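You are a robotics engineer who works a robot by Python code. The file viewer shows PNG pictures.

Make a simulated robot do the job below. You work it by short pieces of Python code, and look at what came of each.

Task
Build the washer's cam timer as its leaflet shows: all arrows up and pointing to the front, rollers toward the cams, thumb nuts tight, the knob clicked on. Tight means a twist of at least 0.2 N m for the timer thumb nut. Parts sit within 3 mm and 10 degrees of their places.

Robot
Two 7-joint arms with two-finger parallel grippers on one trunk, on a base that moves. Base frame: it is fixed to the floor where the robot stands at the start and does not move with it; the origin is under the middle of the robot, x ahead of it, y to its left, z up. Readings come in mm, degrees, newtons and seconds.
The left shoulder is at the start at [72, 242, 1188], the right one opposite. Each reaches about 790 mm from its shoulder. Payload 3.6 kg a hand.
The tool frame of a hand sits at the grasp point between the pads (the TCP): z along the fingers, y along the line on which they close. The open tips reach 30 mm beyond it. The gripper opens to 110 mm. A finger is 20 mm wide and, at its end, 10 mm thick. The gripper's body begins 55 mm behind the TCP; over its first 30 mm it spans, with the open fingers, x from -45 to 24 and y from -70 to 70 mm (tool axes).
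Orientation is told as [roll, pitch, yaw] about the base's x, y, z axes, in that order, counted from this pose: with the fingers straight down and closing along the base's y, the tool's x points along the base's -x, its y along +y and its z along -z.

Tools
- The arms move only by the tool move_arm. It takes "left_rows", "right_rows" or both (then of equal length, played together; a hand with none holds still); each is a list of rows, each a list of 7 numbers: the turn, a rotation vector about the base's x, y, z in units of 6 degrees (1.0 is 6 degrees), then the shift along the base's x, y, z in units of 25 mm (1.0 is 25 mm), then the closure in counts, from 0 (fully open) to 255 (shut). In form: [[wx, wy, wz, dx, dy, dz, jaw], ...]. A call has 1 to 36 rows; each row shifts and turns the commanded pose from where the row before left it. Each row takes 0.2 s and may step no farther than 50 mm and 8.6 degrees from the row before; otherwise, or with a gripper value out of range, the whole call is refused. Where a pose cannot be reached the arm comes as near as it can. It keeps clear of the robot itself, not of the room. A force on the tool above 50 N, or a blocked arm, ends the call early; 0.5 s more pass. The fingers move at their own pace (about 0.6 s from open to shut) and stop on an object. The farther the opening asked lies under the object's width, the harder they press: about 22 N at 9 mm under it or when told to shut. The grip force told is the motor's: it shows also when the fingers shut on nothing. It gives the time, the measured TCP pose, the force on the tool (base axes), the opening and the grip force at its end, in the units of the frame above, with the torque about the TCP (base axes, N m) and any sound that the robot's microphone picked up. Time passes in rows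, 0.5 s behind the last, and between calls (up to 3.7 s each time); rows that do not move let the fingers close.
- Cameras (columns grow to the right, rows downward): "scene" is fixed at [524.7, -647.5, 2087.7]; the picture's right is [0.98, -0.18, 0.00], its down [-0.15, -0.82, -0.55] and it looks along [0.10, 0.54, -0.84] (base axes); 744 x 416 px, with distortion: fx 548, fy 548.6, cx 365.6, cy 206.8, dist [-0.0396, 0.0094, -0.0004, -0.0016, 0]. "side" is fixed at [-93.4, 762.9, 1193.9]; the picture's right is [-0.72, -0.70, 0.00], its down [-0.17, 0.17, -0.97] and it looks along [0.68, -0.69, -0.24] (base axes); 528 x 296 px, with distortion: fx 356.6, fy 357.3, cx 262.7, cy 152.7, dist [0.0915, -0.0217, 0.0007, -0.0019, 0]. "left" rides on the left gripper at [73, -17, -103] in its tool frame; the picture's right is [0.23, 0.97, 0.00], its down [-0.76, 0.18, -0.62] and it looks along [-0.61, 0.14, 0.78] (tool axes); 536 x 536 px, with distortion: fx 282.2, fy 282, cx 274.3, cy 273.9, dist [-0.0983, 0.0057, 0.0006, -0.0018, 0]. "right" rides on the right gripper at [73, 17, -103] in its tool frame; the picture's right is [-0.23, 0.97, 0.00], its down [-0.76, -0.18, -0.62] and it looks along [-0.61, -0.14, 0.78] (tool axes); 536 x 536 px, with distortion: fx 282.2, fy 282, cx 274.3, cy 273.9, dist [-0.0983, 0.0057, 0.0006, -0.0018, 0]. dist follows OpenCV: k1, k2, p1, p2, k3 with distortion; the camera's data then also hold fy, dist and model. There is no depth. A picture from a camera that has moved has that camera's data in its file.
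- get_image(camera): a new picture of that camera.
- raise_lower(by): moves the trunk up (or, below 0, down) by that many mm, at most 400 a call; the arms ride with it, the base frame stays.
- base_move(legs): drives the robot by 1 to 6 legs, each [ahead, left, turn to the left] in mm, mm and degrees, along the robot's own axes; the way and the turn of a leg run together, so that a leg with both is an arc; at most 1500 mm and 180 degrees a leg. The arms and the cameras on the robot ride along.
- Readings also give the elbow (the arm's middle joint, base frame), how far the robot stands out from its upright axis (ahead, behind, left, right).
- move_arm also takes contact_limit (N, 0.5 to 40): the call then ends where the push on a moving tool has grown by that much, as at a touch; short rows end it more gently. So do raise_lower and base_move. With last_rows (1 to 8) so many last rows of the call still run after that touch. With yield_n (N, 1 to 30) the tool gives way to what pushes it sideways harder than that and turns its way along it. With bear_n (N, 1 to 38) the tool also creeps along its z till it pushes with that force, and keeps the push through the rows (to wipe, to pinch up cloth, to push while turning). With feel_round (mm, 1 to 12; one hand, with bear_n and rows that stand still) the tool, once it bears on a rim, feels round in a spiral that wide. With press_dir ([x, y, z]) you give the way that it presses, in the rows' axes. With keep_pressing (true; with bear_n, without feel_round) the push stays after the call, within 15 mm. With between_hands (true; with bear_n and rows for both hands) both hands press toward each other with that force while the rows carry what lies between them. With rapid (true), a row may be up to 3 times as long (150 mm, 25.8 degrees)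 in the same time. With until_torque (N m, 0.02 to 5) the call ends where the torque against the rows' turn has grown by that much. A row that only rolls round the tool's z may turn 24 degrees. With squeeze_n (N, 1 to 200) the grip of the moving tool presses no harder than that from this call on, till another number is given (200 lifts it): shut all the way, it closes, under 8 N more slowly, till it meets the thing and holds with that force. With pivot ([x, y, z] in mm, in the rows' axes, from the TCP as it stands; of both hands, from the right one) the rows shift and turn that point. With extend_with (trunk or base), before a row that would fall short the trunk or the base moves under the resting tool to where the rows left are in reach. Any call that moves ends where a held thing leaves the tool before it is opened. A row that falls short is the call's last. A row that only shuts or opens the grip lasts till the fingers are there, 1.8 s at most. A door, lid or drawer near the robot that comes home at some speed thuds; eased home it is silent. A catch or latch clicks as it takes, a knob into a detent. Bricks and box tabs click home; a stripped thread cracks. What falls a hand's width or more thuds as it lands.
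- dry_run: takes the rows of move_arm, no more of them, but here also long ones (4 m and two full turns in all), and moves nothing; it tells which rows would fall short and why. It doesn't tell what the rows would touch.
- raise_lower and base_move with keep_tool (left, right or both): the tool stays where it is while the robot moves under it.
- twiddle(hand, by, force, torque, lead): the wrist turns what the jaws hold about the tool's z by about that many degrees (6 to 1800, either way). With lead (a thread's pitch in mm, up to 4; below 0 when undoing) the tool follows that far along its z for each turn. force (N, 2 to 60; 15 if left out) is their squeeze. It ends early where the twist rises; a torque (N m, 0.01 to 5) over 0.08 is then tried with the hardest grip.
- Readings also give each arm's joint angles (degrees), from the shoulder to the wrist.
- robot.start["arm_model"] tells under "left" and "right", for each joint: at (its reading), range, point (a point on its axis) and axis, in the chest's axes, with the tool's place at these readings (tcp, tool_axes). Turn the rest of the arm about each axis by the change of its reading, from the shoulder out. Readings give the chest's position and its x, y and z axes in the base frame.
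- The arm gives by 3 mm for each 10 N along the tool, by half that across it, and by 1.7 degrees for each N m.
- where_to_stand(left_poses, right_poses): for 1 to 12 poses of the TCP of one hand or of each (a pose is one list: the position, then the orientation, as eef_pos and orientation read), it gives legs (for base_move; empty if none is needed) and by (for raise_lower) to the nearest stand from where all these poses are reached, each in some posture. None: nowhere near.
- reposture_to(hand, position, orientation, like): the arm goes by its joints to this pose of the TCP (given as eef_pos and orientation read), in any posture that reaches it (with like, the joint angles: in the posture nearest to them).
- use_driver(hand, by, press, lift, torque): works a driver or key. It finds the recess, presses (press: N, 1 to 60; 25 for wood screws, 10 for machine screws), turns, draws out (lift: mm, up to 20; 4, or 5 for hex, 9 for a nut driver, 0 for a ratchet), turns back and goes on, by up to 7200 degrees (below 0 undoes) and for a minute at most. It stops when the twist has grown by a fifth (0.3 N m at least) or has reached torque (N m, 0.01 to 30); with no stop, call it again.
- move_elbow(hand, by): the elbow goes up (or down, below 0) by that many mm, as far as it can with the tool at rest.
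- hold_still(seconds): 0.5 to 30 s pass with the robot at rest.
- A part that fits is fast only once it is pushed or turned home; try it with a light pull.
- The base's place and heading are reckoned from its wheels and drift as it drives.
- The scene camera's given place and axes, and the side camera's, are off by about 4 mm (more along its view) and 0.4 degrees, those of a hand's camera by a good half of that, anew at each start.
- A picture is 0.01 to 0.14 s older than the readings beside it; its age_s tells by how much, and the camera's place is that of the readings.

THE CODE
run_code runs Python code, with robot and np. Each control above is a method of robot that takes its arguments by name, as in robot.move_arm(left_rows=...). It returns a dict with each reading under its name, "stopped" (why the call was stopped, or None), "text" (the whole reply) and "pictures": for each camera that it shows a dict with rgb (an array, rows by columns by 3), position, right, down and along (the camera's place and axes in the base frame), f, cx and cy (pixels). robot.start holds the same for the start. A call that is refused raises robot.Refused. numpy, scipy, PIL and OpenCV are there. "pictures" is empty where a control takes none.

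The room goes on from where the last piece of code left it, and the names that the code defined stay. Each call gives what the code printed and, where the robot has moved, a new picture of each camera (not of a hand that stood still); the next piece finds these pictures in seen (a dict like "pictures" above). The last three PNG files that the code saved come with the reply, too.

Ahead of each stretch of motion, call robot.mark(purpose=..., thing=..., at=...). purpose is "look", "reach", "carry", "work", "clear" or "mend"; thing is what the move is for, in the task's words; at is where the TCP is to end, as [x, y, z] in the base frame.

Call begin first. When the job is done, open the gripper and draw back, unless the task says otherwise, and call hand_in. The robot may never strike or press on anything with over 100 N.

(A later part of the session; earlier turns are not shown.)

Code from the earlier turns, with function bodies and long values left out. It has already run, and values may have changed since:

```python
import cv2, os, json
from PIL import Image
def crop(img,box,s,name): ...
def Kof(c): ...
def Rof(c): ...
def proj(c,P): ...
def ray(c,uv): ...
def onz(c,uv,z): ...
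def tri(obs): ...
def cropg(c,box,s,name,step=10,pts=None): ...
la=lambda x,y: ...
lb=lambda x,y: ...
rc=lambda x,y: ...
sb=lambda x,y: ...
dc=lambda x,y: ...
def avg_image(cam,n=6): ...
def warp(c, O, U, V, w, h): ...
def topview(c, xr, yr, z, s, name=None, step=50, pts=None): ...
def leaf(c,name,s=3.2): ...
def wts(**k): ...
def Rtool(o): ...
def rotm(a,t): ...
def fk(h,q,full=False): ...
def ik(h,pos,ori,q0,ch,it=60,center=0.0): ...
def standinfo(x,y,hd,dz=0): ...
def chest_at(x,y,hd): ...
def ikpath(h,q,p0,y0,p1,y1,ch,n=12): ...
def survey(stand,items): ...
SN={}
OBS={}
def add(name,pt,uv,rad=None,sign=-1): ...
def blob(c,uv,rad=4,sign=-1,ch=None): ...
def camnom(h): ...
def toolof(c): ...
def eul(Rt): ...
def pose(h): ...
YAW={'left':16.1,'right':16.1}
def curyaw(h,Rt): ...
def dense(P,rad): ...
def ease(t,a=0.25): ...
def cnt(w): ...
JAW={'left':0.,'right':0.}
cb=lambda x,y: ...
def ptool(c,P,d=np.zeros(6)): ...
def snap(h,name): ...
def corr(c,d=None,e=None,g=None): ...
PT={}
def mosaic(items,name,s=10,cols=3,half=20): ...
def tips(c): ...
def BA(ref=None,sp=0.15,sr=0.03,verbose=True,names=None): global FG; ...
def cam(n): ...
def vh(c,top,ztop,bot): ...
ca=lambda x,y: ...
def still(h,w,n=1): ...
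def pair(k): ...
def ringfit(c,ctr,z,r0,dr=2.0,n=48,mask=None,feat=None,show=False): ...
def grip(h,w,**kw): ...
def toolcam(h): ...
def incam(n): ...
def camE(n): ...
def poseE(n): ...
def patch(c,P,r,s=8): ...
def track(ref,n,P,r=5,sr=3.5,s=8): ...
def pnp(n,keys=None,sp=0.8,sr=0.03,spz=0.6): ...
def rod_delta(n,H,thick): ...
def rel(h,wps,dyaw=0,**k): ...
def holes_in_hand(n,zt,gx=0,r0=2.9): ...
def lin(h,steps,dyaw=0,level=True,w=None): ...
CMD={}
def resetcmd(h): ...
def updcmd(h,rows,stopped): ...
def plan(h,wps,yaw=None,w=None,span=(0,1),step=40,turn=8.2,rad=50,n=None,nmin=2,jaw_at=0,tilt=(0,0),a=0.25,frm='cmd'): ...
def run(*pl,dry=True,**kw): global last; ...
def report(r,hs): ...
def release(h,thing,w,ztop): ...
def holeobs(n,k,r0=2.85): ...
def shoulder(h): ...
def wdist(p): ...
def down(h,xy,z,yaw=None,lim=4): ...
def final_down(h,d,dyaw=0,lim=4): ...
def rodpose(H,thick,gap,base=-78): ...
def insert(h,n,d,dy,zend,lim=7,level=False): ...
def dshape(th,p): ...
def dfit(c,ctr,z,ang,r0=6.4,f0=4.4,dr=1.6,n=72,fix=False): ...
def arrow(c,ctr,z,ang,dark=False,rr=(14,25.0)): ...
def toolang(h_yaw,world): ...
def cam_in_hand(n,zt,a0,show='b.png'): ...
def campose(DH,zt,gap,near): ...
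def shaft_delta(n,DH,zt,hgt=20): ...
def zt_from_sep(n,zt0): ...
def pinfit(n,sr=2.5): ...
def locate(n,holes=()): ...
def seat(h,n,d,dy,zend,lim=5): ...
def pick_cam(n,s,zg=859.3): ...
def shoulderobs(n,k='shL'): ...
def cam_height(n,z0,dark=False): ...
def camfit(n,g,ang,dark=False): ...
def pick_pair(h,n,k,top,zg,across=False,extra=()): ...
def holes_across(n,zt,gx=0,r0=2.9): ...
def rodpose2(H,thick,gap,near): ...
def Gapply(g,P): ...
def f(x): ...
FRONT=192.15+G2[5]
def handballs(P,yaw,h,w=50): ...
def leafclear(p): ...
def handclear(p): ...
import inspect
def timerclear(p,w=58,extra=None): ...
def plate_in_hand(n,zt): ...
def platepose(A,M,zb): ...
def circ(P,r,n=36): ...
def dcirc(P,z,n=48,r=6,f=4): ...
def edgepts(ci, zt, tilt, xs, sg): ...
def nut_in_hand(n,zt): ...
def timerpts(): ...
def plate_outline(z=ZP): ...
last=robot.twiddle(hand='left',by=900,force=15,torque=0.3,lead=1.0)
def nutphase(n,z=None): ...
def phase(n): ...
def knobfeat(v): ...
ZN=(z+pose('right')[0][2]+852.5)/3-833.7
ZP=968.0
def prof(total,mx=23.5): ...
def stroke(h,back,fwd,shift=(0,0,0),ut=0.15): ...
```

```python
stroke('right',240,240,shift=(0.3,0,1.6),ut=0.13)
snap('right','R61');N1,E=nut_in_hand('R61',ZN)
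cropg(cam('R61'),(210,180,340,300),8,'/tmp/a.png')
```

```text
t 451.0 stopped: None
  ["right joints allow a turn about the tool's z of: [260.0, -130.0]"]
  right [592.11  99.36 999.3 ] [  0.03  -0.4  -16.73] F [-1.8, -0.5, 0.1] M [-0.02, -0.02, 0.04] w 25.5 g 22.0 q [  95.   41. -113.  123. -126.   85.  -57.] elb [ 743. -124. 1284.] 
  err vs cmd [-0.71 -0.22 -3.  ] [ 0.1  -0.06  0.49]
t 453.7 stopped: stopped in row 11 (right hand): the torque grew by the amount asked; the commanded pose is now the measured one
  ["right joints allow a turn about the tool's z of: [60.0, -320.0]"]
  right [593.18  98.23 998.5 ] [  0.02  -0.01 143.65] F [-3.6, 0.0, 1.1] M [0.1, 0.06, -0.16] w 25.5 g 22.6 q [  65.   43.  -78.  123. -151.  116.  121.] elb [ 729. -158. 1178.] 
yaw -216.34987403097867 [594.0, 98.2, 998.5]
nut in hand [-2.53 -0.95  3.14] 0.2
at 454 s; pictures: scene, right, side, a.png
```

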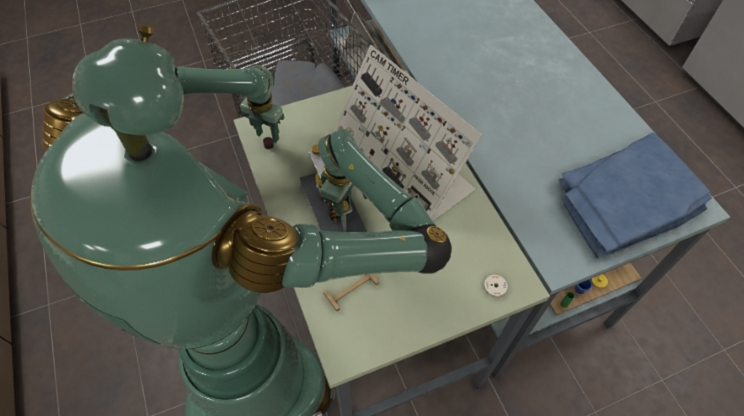

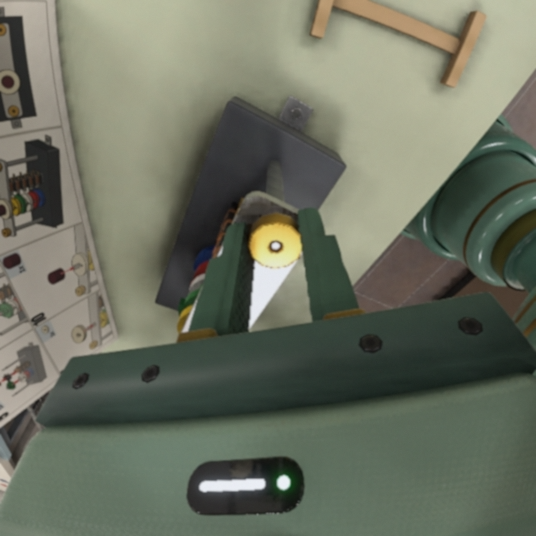

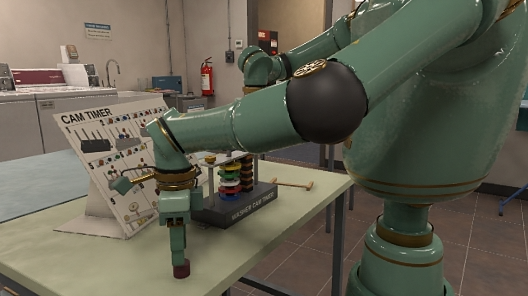

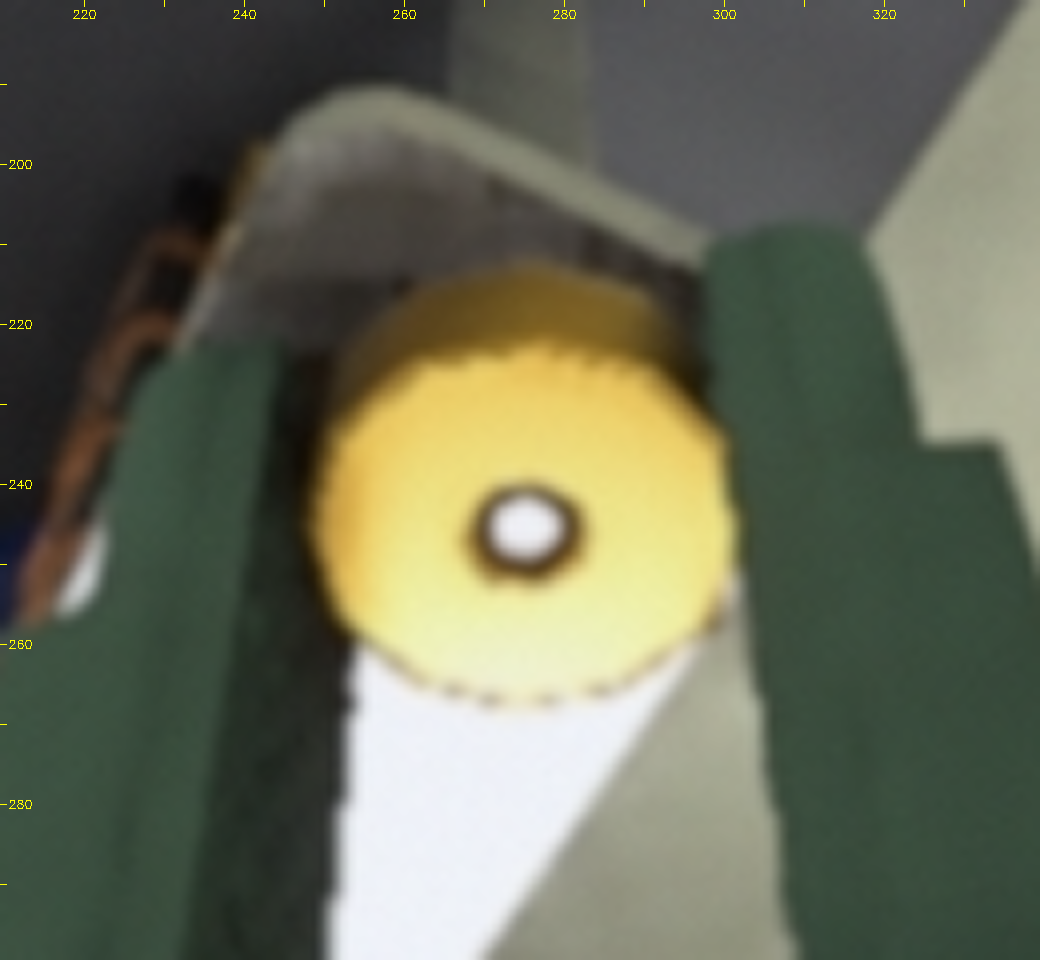

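```python
angs=(14,11,5,2.5,1.5,0.8)
rows=[[0,0,-a/6,0,0,0,255] for a in angs]
rows[0][3]=-0.3/25;rows[1][3]=-0.2/25;rows[0][5]=0.8/25;rows[1][5]=0.7/25
YAW['right']-=sum(angs)
run(dict(h='right',rows=rows),dry=False)
snap('right','R62')
ims=[cv2.normalize(nutphase(n),None,0,255,cv2.NORM_MINMAX) for n in ['R60','R61','R62']]
Image.fromarray(np.hstack(ims)).save('/tmp/a.png')
```

```text
t 455.1 stopped: None
  ["right joints allow a turn about the tool's z of: [30.0, -360.0]"]
  right [593.59  98.17 999.18] [  0.01   0.02 109.76] F [0.1, 1.4, 0.2] M [0.06, -0.05, 0.11] w 25.6 g 22.1 q [  62.   42.  -74.  123. -154.  120.  151.] elb [ 719. -161. 1165.] 
  err vs cmd [ 0.91 -0.05 -0.83] [-0.02 -0.02  0.91]
at 455 s; pictures: scene, right, side, a.png
```

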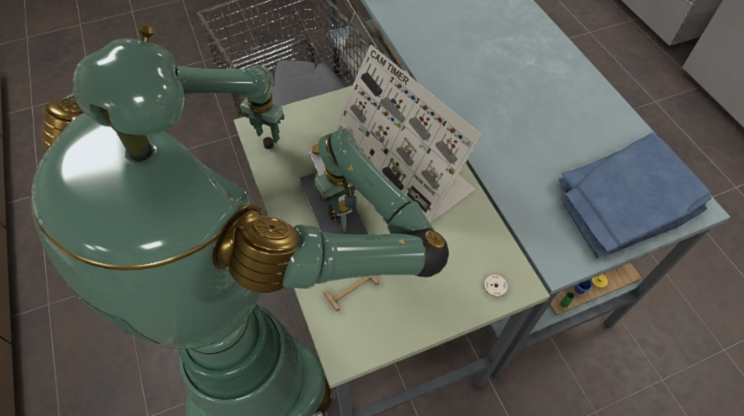

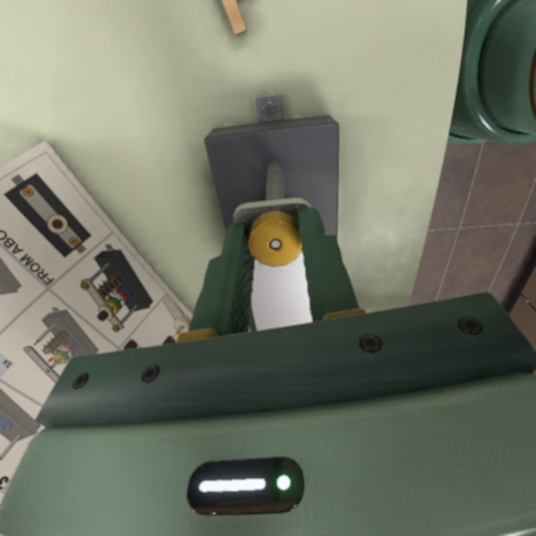

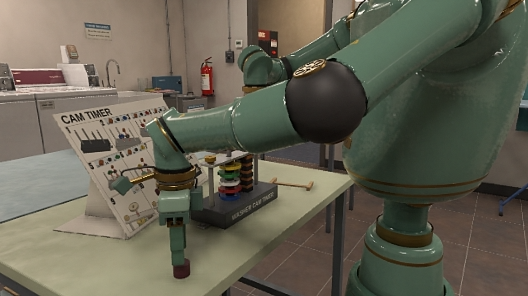

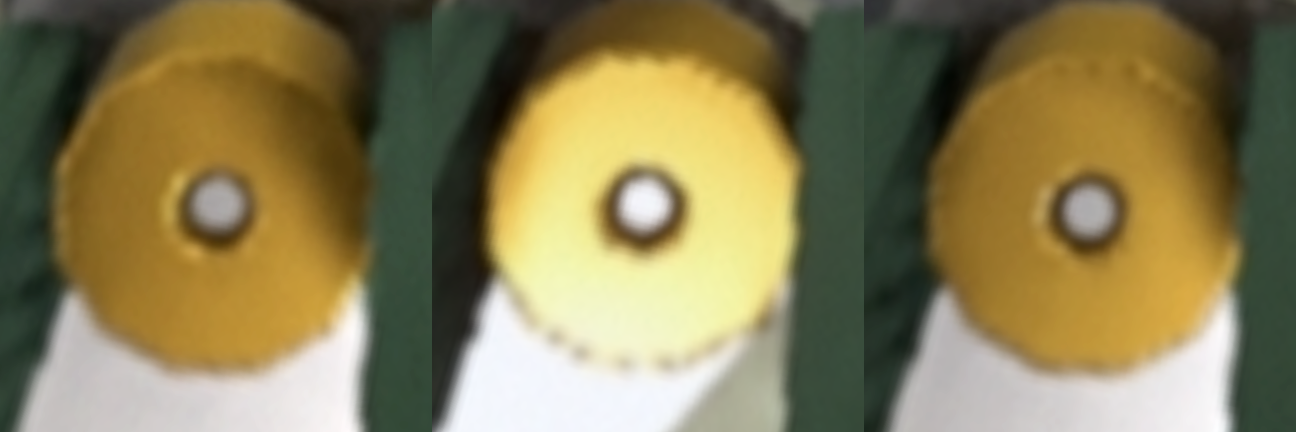

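```python
angs=(2,1.5,1,0.7,0.4)
YAW['right']-=sum(angs)
run(dict(h='right',rows=[[0,0,-a/6,0,0,0,255] for a in angs]),dry=False)
snap('right','R63')
ims=[cv2.normalize(nutphase(n),None,0,255,cv2.NORM_MINMAX) for n in ['R60','R62','R63']]
Image.fromarray(np.hstack(ims)).save('/tmp/a.png')
```

```text
t 456.2 stopped: None
  ["right joints allow a turn about the tool's z of: [20.0, -360.0]"]
  right [593.47  98.82 999.93] [  0.01  -0.03 104.54] F [0.3, 0.4, -0.4] M [0.0, 0.01, 0.31] w 25.6 g 21.6 q [  61.   42.  -72.  123. -155.  121.  156.] elb [ 719. -158. 1164.] 
  err vs cmd [0.33 0.62 0.34] [0.03 0.01 0.84]
at 456 s; pictures: scene, right, side, a.png
```

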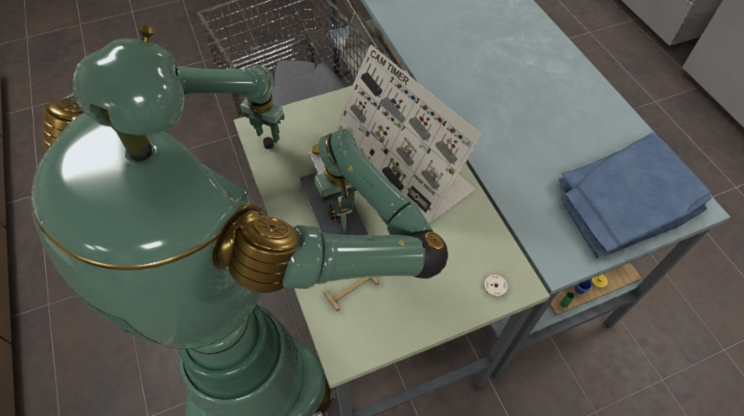

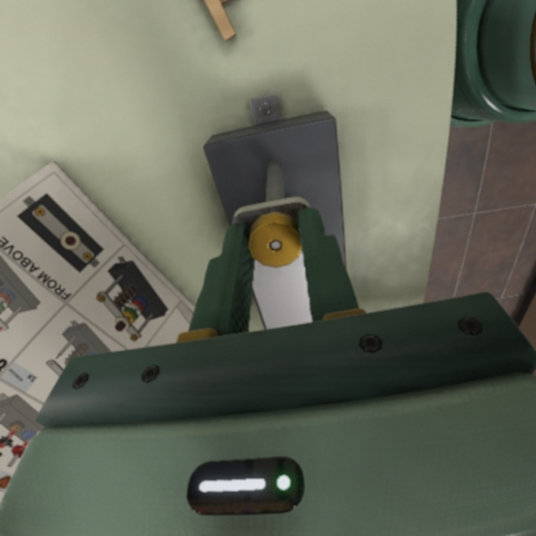

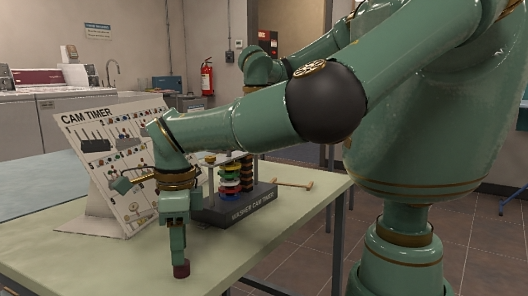

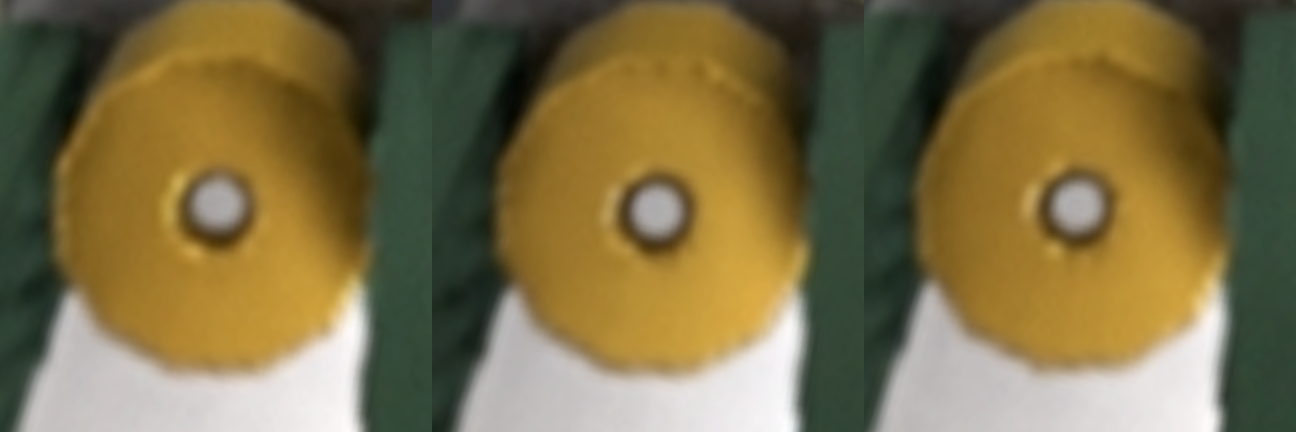

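```python
cc=cam('R39')
cropg(cc,(260,250,360,335),10,'/tmp/a.png',step=5)
for z in (824,826,828,830):
    o=[]
    for n in ['R39','R40']:
        c_=camE(n)
        s,e,E=ringfit(c_,[951,-101],z,29,3.0,n=72,mask=lambda t:(t<100)|(t>330));o.append(np.r_[s,e])
    print(z,np.round(o,2).tolist())
print([(n,p) for (n,p) in OBS if p=='dial'])
im=topview(cc,(910,990),(-140,-60),826,8,'/tmp/b.png',step=10)
```

```text
824 [[946.75, -102.59, 29.61, 0.07], [946.15, -102.29, 30.14, 0.1]]
826 [[948.7, -102.33, 29.18, 0.07], [948.43, -101.8, 29.52, 0.08]]
828 [[950.5, -102.21, 28.93, 0.08], [950.48, -101.61, 29.24, 0.09]]
830 [[952.42, -101.93, 28.48, 0.09], [952.62, -101.23, 28.78, 0.07]]
[]
at 456 s; pictures: a.png, b.png
```

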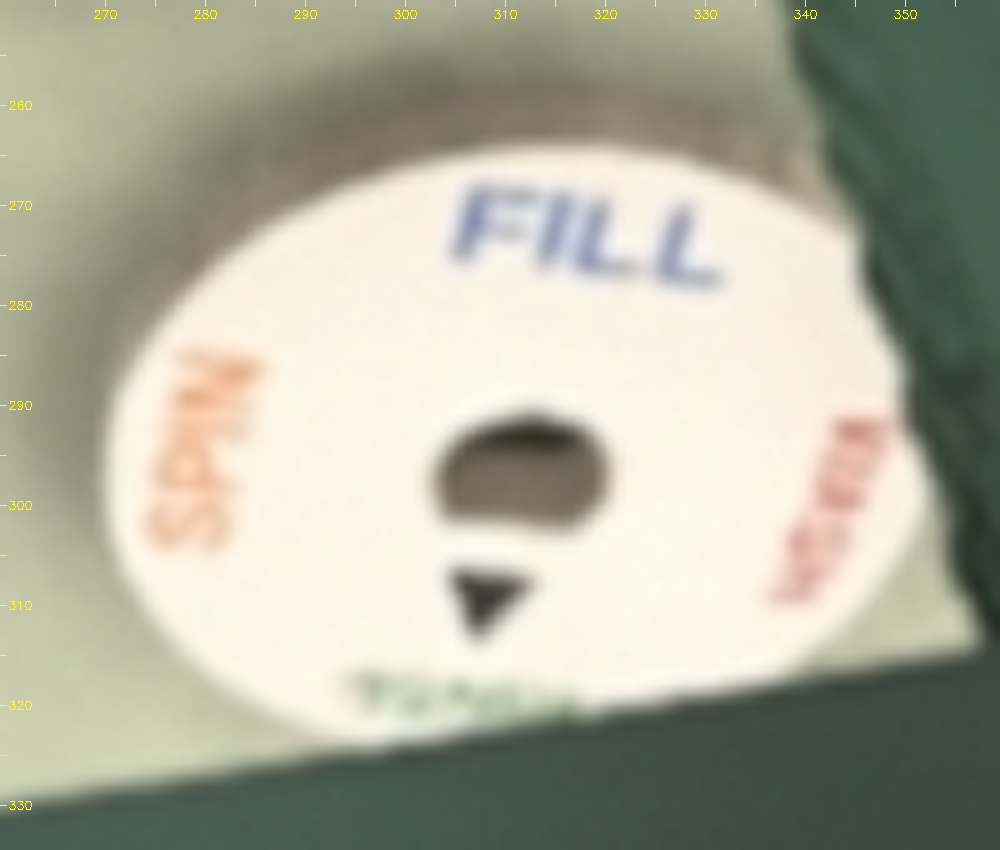

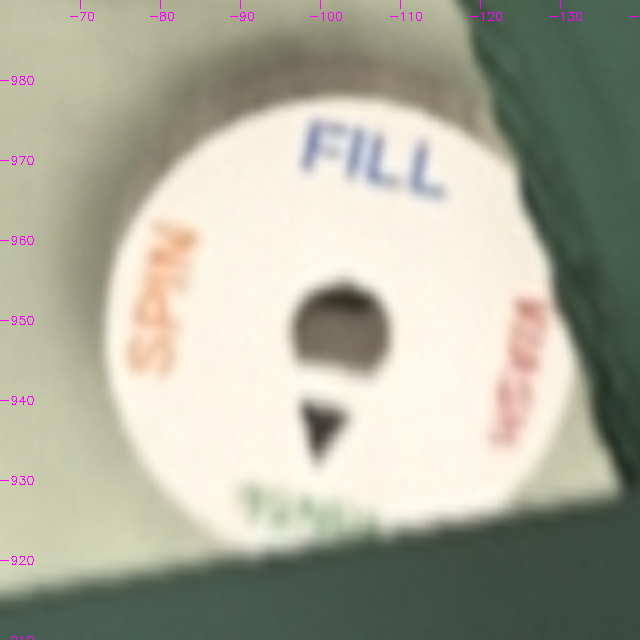

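```python
PT['dial']=np.array([950.3,-102.0,827.7])
YAW['right']=-255.46;resetcmd('right');p0=CMD['right'][0];JAW['right']=cnt(76)
for yw in (-192,-170,-150):
    p=plan('right',[[p0[0],p0[1],1040],[750,-20,1010],[930,-95,930],[950.3,-102,874]],yaw=yw,rad=45,span=(0.1,0.9),step=45)
    print(p['n'],wdist(p),leafclear(p),handclear(p),timerclear(p,76)[1])
    rows=still('right',76)+p['rows']+[[0,0,0,0,0,-23/25,cnt(76)]]
    print(yw,robot.dry_run(right_rows=rows)['text'])
    wts(right_poses=[[950.3,-102,851,0,0,yw]])
```

```text
15 (327, 568) 142 280 15
-192 every row is in reach
legs: []
by: -200.0
16 (327, 568) 139 280 15
-170 every row is in reach
legs: []
by: -200.0
19 (327, 568) 140 280 15
-150 every row is in reach
legs: []
by: -200.0
at 456 s; pictures: scene, side
```

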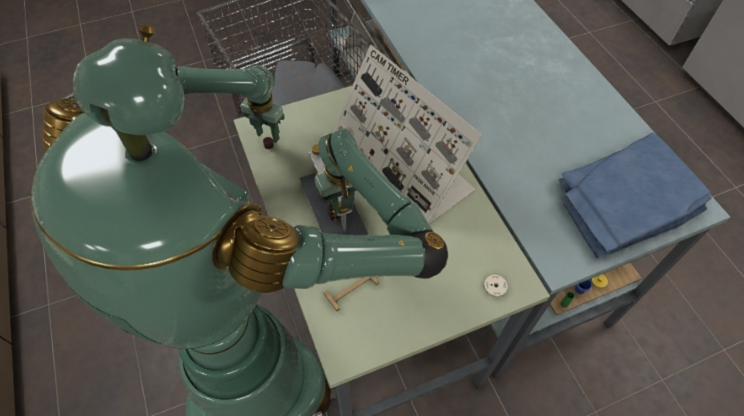

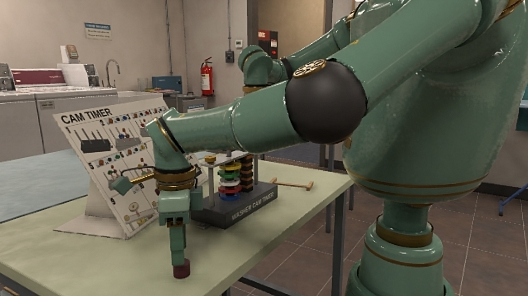

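```python
p=plan('right',[[p0[0],p0[1],1040],[750,-20,1010],[930,-95,930],[950.3,-102,874]],yaw=-192,rad=45,span=(0.1,0.9),step=45)
robot.mark(purpose='clear',thing='thumb nut',at=[float(p0[0]),float(p0[1]),1030])
p['rows']=still('right',50)+p['rows']
robot.mark(purpose='reach',thing='dial',at=[950.3,-102,852])
run(p,dry=False)
snap('right','R64');cc=cam('R64')
s,e,E=ringfit(cc,[950.3,-102],827.7,29,3.0,n=72);print(s,e)
D,e2,E2=dfit(cc,s[:2],827.7,168);print(D,e2)
print(arrow(cc,s[:2],827.7,168,dark=True,rr=(7.5,18)))
cropg(cc,(190,150,360,300),6,'/tmp/a.png',pts=np.r_[E,E2])
```

```text
t 460.1 stopped: None
  ["right joints allow a turn about the tool's z of: [150.0, -200.0]"]
  right [ 950.7  -102.48  874.07] [  0.1   -0.08 167.19] F [0.4, -0.1, -0.4] M [0.01, 0.0, -0.03] w 75.6 g 0.0 q [  56.   57.  -70.   50. -120.   79.   27.] elb [ 724. -238. 1180.] 
  err vs cmd [ 0.4  -0.48  0.07] [-0.08  0.1  -0.81]
[ 948.80285451 -102.08974975   29.17164258] 0.07254105391442423
[ 948.74044283 -102.10160631    6.22019693  167.71932404    4.26453446] 0.04995009999224376
(np.float64(167.9918040346478), np.float64(11.579693612832422))
at 460 s; pictures: scene, right, side, a.png
```

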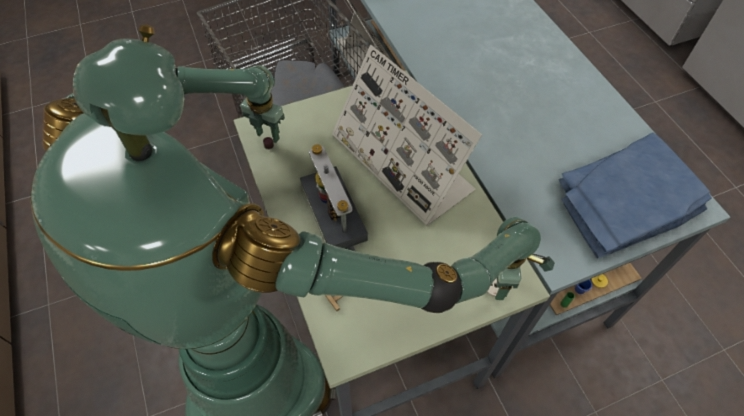

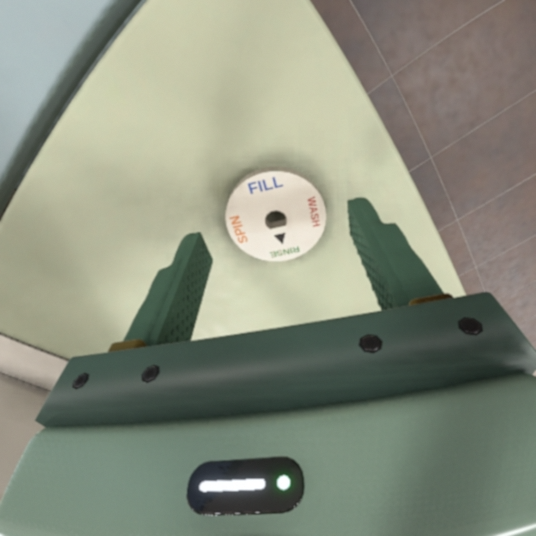

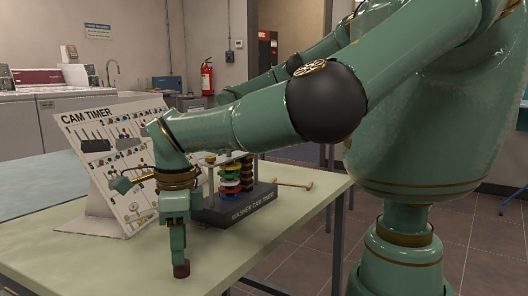

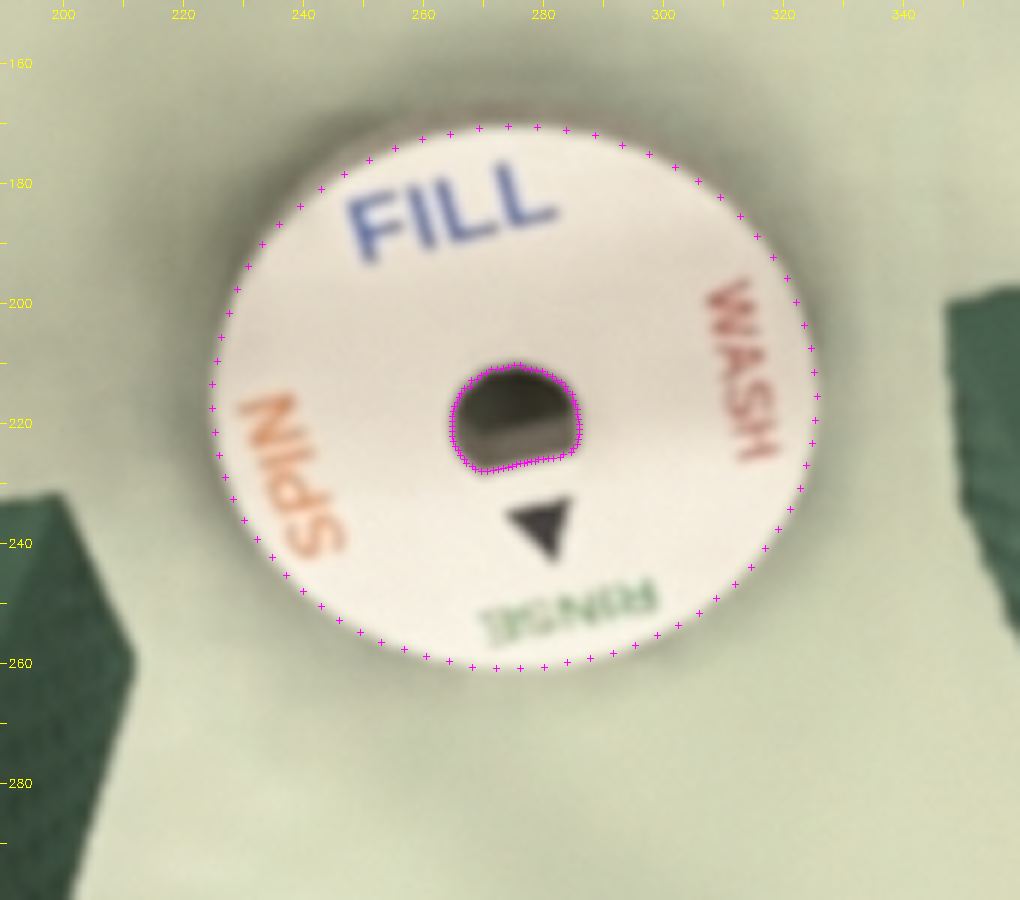

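```python
pt,Rt=poseE('R64')
robot.mark(purpose='reach',thing='dial',at=[float(s[0]),float(s[1]),852])
final_down('right',[s[0]+0.2-pt[0],s[1]-pt[1],851.7-pt[2]],0)
z=pose('right')[0][2];print(z,last['right_eef_pos'])
snap('right','R65')
def dial_in_hand(n,zt):
    ci=incam(n);s,e,E=ringfit(ci,[0,0],zt,29,3.0,n=72,mask=lambda t:(np.abs(t%180-90)>28))
    D,e2,E2=dfit(ci,s[:2],zt,180,r0=6.25,f0=4.27);a=arrow(ci,D[:2],zt,180,dark=True,rr=(7.5,18))
    print('rim',s.round(2),round(e,2),'D',D.round(2),round(e2,2),'arrow',np.round(a,2));return s,D,a[0],np.r_[E,E2]
s,D,a,E=dial_in_hand('R65',z-827.7)
print('zt from R=29',-103+(z-827.7+103)*29/s[2])
```

```text
t 461.8 stopped: None
  ["right joints allow a turn about the tool's z of: [150.0, -200.0]"]
  right [ 949.55 -101.08  852.34] [ -0.01  -0.11 167.26] F [-0.1, 0.9, -0.3] M [0.0, 0.0, 0.0] w 75.6 g 0.0 q [  54.   54.  -70.   45. -119.   76.   27.] elb [ 717. -229. 1171.] 
  err vs cmd [0.74 0.77 0.68] [ 0.07  0.06 -0.33]
852.343495950722 [949.4, -100.9, 851.8]
rim [ 0.16 -0.51 29.3 ] 0.05 D [  0.08  -0.51   6.31 179.06   4.35] 0.04 arrow [179.19  11.64]
zt from R=29 23.336354600369063
at 462 s; pictures: scene, right, side
```

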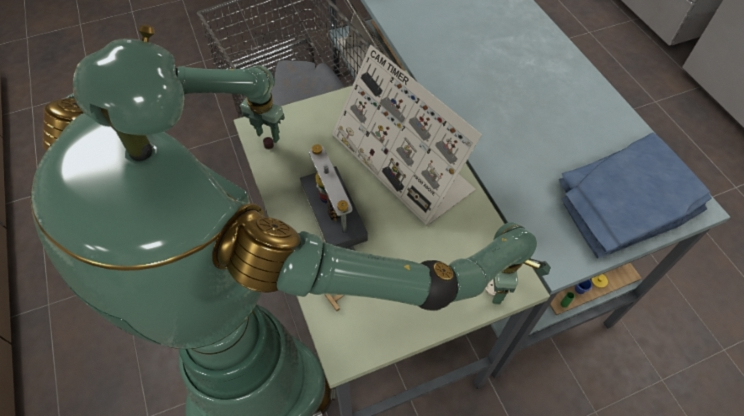

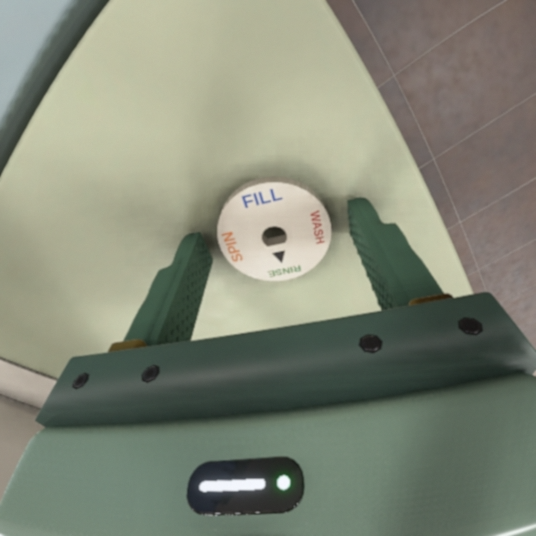

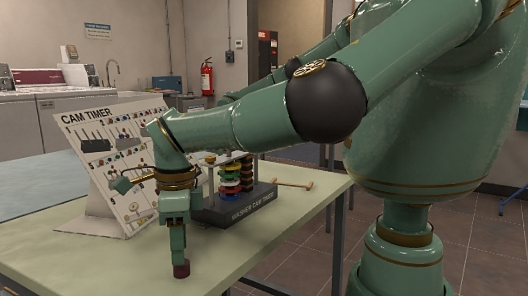

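```python
grip('right',45)
assert 55<last['right_width']<59
snap('right','R66')
ZD=23.9
s,D,a,E=dial_in_hand('R66',ZD)
def dialpose(D,a,zt,zb,near):
    ang=(D[3]+a)/2   # arrow direction in tool frame (x->y)
    yaw=FRONT-180+ang;yaw+=360*np.round((near-yaw)/360)
    Rt=Rtool([0,0,yaw]);v=Rt@np.array([np.cos(np.radians(ang)),np.sin(np.radians(ang)),0]);print('arrow world',np.degrees(np.arctan2(v[1],v[0]))%360)
    return np.array([*PT['shaft'][:2],zb])-Rt@np.array([D[0],D[1],zt+8]),yaw
tp,yw=dialpose(D,a,ZD,997.5,-167);print(tp,yw)
p0=CMD['right'][0]
p=plan('right',[[p0[0]-3,p0[1],915],[760,10,1040],[tp[0]+20,tp[1]-20,1055],[tp[0],tp[1],1050],tp],yaw=yw,rad=55,span=(0.1,0.9),step=45)
DP=np.array([[29*np.cos(t),29*np.sin(t),32] for t in np.linspace(0,6.28,24)])
print(p['n'],wdist(p),leafclear(p),handclear(p),timerclear(p,58),timerclear(p,extra=DP))
print(np.c_[p['P'],p['Y']].round(0))
print(robot.dry_run(right_rows=p['rows'])['text'])
```

```text
t 462.4 stopped: None
  ["right joints allow a turn about the tool's z of: [150.0, -200.0]"]
  right [ 949.23 -101.28  852.85] [ -0.    -0.12 167.26] F [-1.0, -0.1, 1.9] M [0.02, 0.01, 0.02] w 56.8 g 22.1 q [  54.   54.  -70.   45. -119.   76.   27.] elb [ 717. -229. 1171.] [-0.24, 0.41, 0.38]
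  err vs cmd [0.18 0.32 0.96] [ 0.04  0.05 -0.23]
rim [ 1.61  0.15 29.05] 0.04 D [  1.46   0.14   6.25 178.83   4.23] 0.04 arrow [179.12  11.43]
arrow world 193.05418444837377
[ 566.26156543  216.3043678  1029.4       ] -167.9696722596872
18 (373, 576) 127 147 (array([324, 324, 324, 321, 307, 280, 251, 218, 181, 146, 114,  89,  73,  57,  39,  29,  32,  25,  23]), 23) (array([375, 375, 373, 361, 335, 296, 254, 214, 177, 140, 104,  72,  55,  48,  39,  26,  30,  24,  23]), 23)
[[ 949. -102.  852. -193.]
 [ 949. -102.  857. -193.]
 [ 948. -102.  872. -192.]
 [ 943.  -99.  896. -192.]
 [ 926.  -90.  924. -190.]
 [ 896.  -71.  949. -188.]
 [ 863.  -52.  971. -186.]
 [ 829.  -32.  993. -184.]
 [ 796.  -12. 1016. -182.]
 [ 763.   12. 1033. -180.]
 [ 731.   42. 1042. -178.]
 [ 700.   74. 1045. -176.]
 [ 670.  107. 1048. -174.]
 [ 639.  139. 1050. -172.]
 [ 610.  171. 1053. -170.]
 [ 586.  196. 1054. -169.]
 [ 569.  213. 1048. -168.]
 [ 566.  216. 1034. -168.]
 [ 566.  216. 1029. -168.]]
every row is in reach
at 462 s; pictures: scene, right, side
```

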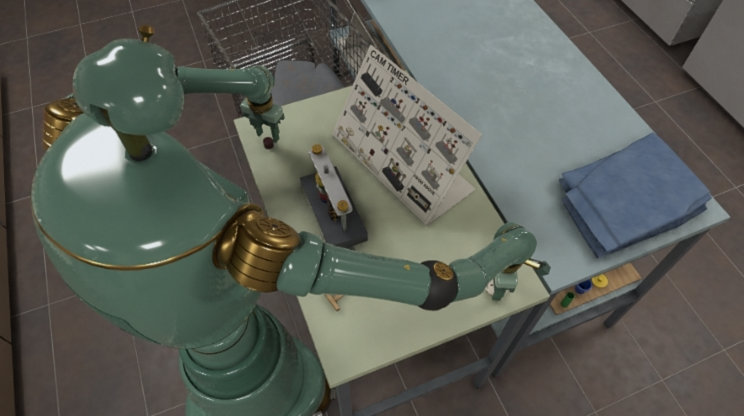

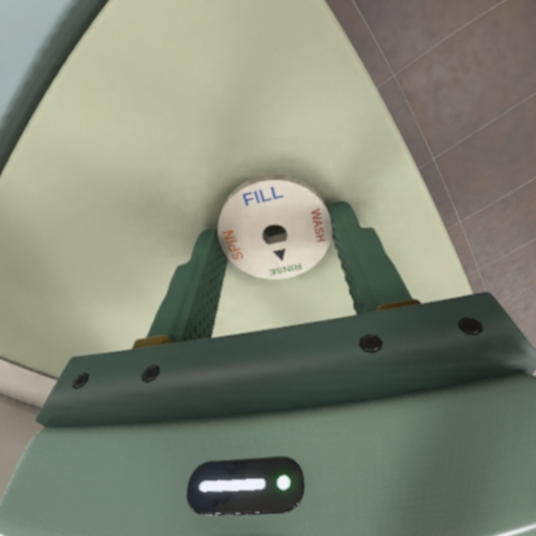

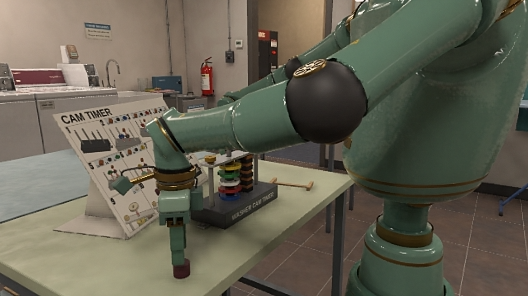

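```python
robot.mark(purpose='carry',thing='dial',at=[float(tp[0]),float(tp[1]),1000])
run(p,dry=False)
snap('right','R67')
s,D,a,E=dial_in_hand('R67',ZD)
cc=cam('R67')
cropg(cc,(90,130,536,300),3,'/tmp/a.png',pts=proj(cc,np.r_[plate_outline(ZP),[PT['shaft'],PT['studL'],PT['postR']]]))
g=dict(cc)
mosaic([(cc,proj(cc,PT['studL'])[0],proj(cc,circ(PT['studL'],3,16))),(cc,[275,234],proj(cc,np.r_[circ(PT['shaft'],3,12),dcirc(PT['shaft'],989,24)])),(cc,np.minimum(proj(cc,PT['postR'])[0],515),proj(cc,circ(PT['postR'],3,16)))],'/tmp/b.png',s=10,half=20,cols=3)
```

```text
t 466.4 stopped: None
  ["right joints allow a turn about the tool's z of: [110.0, -260.0]"]
  right [ 565.56  214.94 1028.43] [   0.09    0.11 -168.4 ] F [0.2, 0.2, -0.8] M [0.05, -0.01, 0.0] w 56.8 g 21.7 q [  76.   22.  -82.  101. -144.  116.   74.] elb [ 700.  -40. 1206.] 
  err vs cmd [-0.7  -1.37 -0.97] [-0.07 -0.13 -0.43]
rim [ 1.43  0.18 29.04] 0.09 D [  1.47   0.21   6.33 179.45   4.34] 0.06 arrow [179.51  11.53]
at 466 s; pictures: scene, right, side, a.png, b.png
```

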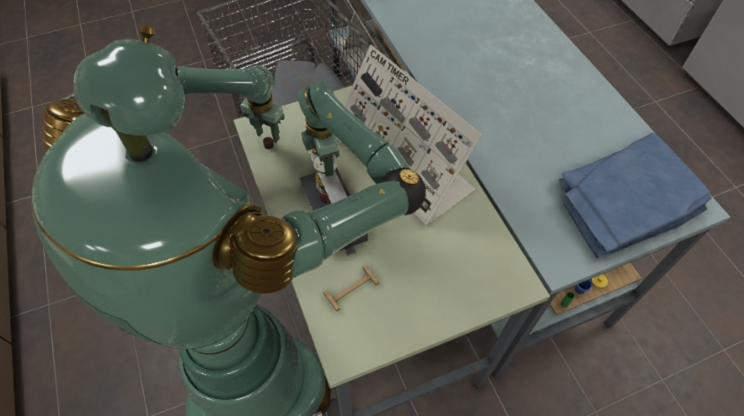

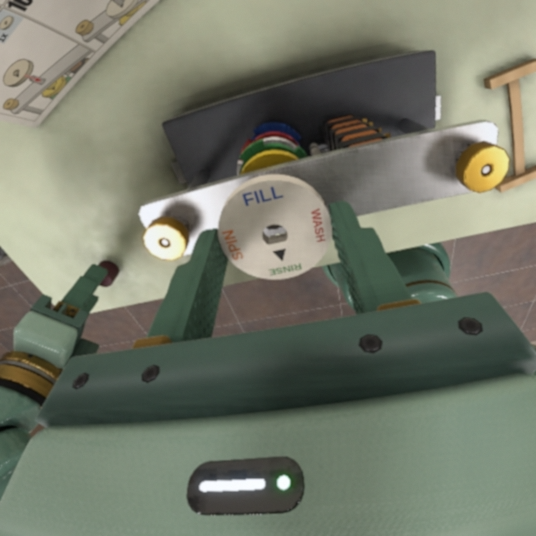

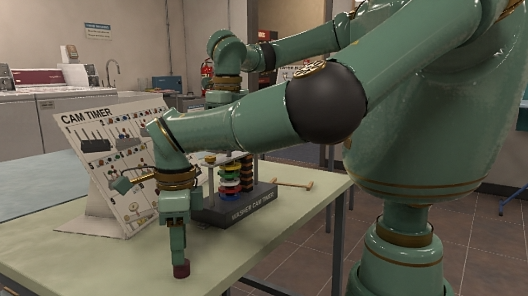

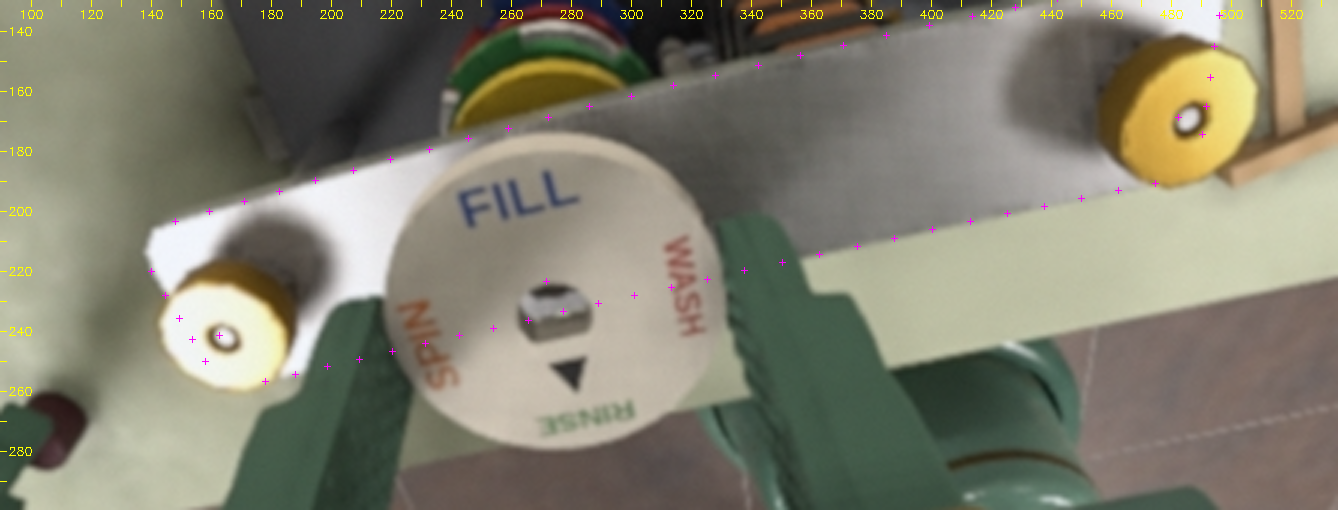

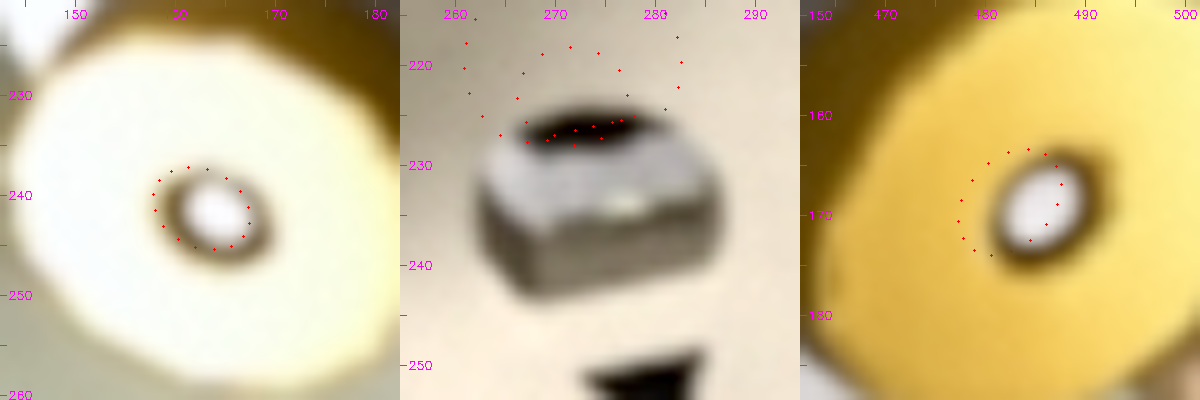

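```python
OBS[('R67','studL')]=blob(cc,[164.3,242],3,sign=1);OBS[('R67','postR')]=blob(cc,[485.6,169.5],3,sign=1)
print(OBS[('R67','studL')],OBS[('R67','postR')])
OBS[('R67','studL')]=np.array([164.4,242.3]);OBS[('R67','postR')]=np.array([485.7,169.5])
pnp('R67',sr=0.1)
cE=camE('R67');pt,Rt=poseE('R67')
W=pt+Rt@np.array([D[0],D[1],ZD+8]);d=PT['shaft']-W;print('delta',d.round(2),pt.round(2))
ang=(D[3]+a)/2;v=Rt@np.array([np.cos(np.radians(ang)),np.sin(np.radians(ang)),0]);dyw=FRONT-np.degrees(np.arctan2(v[1],v[0]))%360;print(dyw)
# direct: shaft as 70/190 between the two stud tips seen in this picture
zs=982
for zs in (981,982,983):
    L_=onz(cc,OBS[('R67','studL')],zs);R_=onz(cc,OBS[('R67','postR')],zs);p_,R0=toolof(SN['R67'])
    print(zs,np.linalg.norm(L_-R_).round(2),(L_+(R_-L_)*70/190-(p_+R0@np.array([D[0],D[1],ZD+8]))).round(2))
mosaic([(cE,[275,230],proj(cE,np.r_[circ(PT['shaft'],3,12),dcirc(PT['shaft'],989,24)]))],'/tmp/b.png',s=14,half=20,cols=1)
```

```text
[164.49625563 241.70345352] [485.71800825 169.39773451]
R67 E [ 0.18  1.25 -0.76  0.02  0.   -0.02] {'studL': [0.0, -0.1], 'postR': [-0.4, 0.1]}
delta [ 0.42  0.22 -3.09] [ 565.74  216.19 1027.66]
0.9670791414924054
981 192.14 [ -0.64   0.08 -15.53]
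982 190.85 [ -0.14   0.06 -14.53]
983 189.55 [  0.36   0.05 -13.53]
at 466 s; pictures: b.png
```

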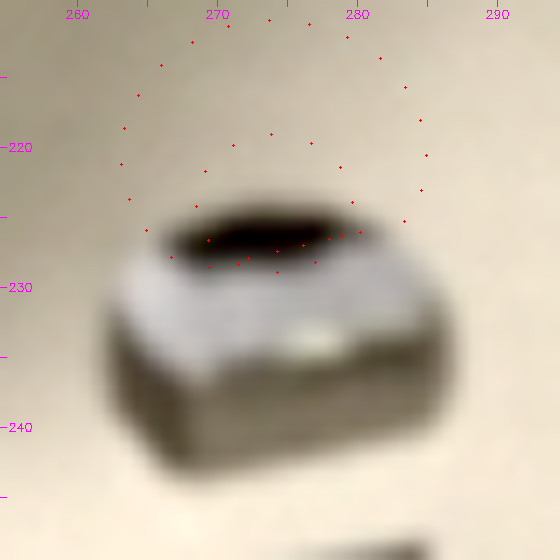

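```python
steps=[[0.3,0.1,-1.5],[0,0,-2],[0,0,-2],[0,0,-1.5],[0,0,-1.5],[0,0,-2],[0,0,-3],[0,0,-4],[0,0,-4],[0,0,-3],[0,0,-2],[0,0,-1.5]]
print(np.sum(steps,0))
run(lin('right',steps,1.0,level=True),dry=False,contact_limit=7)
snap('right','R68');print(last['right_eef_pos'])
cc=cam('R68')
cropg(cc,(130,150,400,310),4,'/tmp/a.png')
```

```text
[  0.3   0.1 -28. ]
t 469.3 stopped: None
  ["right joints allow a turn about the tool's z of: [110.0, -260.0]"]
  right [ 566.15  216.16 1002.06] [-0.05  0.1   1.29] F [-0.7, -0.6, 0.6] M [0.0, 0.01, -0.02] w 56.8 g 22.1 q [  74.   22.  -83.  100. -145.  113.   73.] elb [ 696.  -39. 1193.] 
  err vs cmd [-0.23  0.1   0.9 ] [-0.1   0.   -0.03]
[567.2, 216.2, 1002.4]
at 469 s; pictures: scene, right, side, a.png
```

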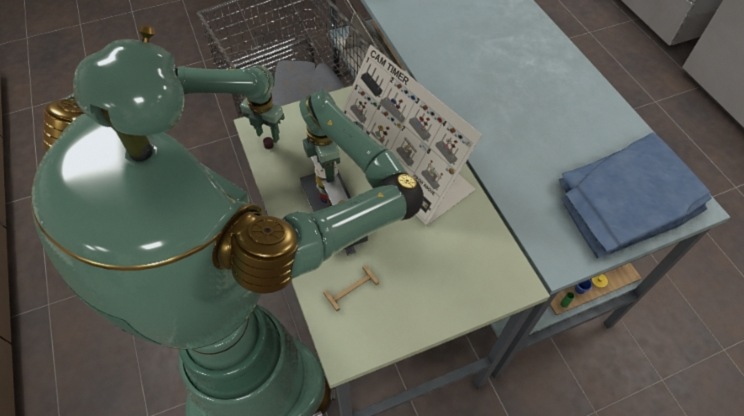

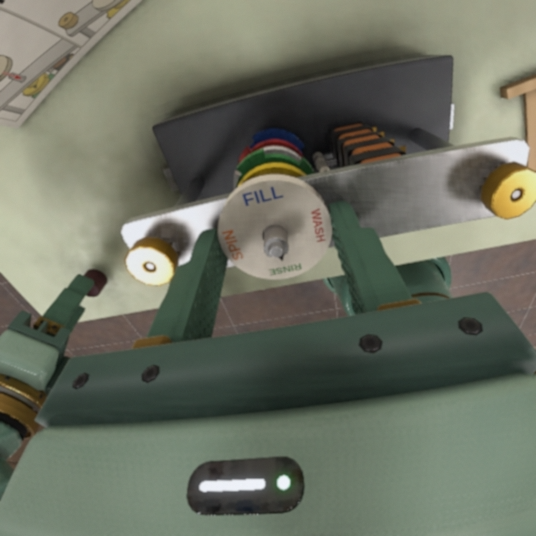

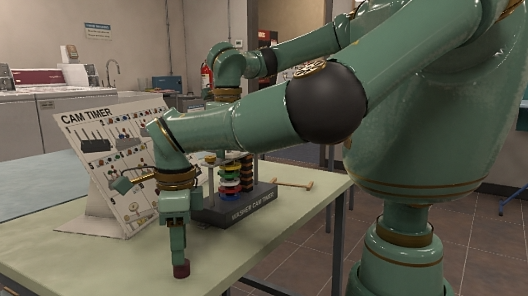

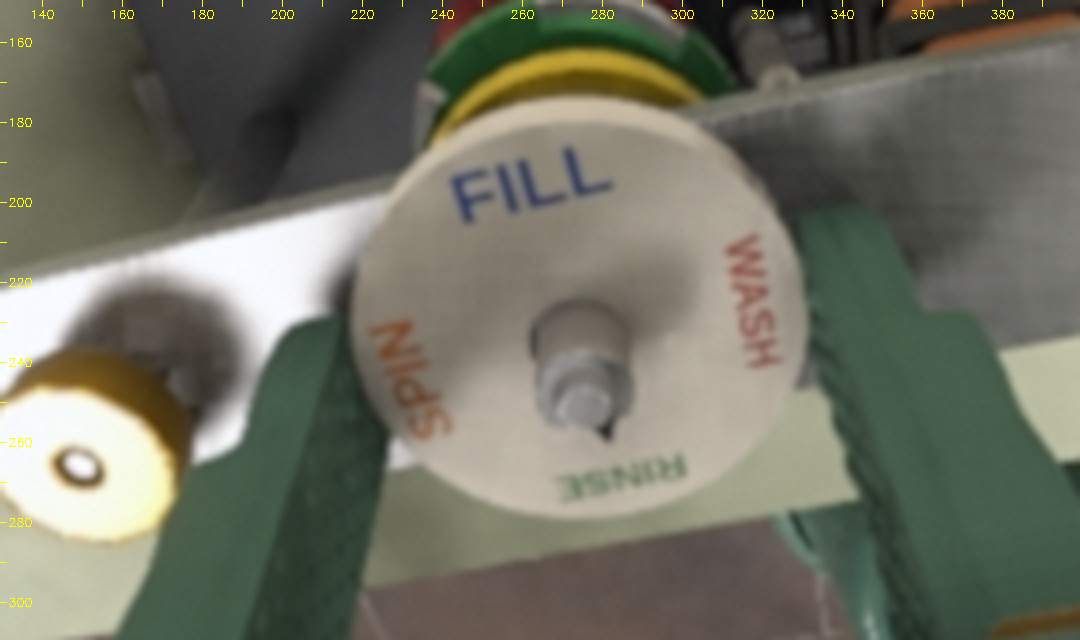

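```python
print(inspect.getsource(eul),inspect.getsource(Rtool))
R0=np.diag([-1.,1.,-1.])
YAW['right']=-167.1
print(eul(pose('right')[1]),last['right_orientation'])
assert abs(eul(pose('right')[1])[2]-last['right_orientation'][2])<0.5
run(lin('right',[[0,0,-1],[0,0,-1],[0,0,-0.8],[0,0,-0.7]],0,level=False),dry=False,contact_limit=4)
print(last['right_eef_pos'])
snap('right','R69')
```

```text
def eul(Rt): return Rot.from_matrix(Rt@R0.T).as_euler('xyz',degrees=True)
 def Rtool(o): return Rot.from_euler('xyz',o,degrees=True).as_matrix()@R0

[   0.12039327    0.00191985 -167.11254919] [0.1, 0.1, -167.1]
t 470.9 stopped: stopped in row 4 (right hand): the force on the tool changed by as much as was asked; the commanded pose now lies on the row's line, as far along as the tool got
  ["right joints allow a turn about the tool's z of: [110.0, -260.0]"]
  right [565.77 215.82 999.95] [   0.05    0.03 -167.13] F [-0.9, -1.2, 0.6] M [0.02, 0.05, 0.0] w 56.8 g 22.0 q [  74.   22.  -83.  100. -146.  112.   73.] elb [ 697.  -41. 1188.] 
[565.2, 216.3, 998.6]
at 471 s; pictures: scene, side
```

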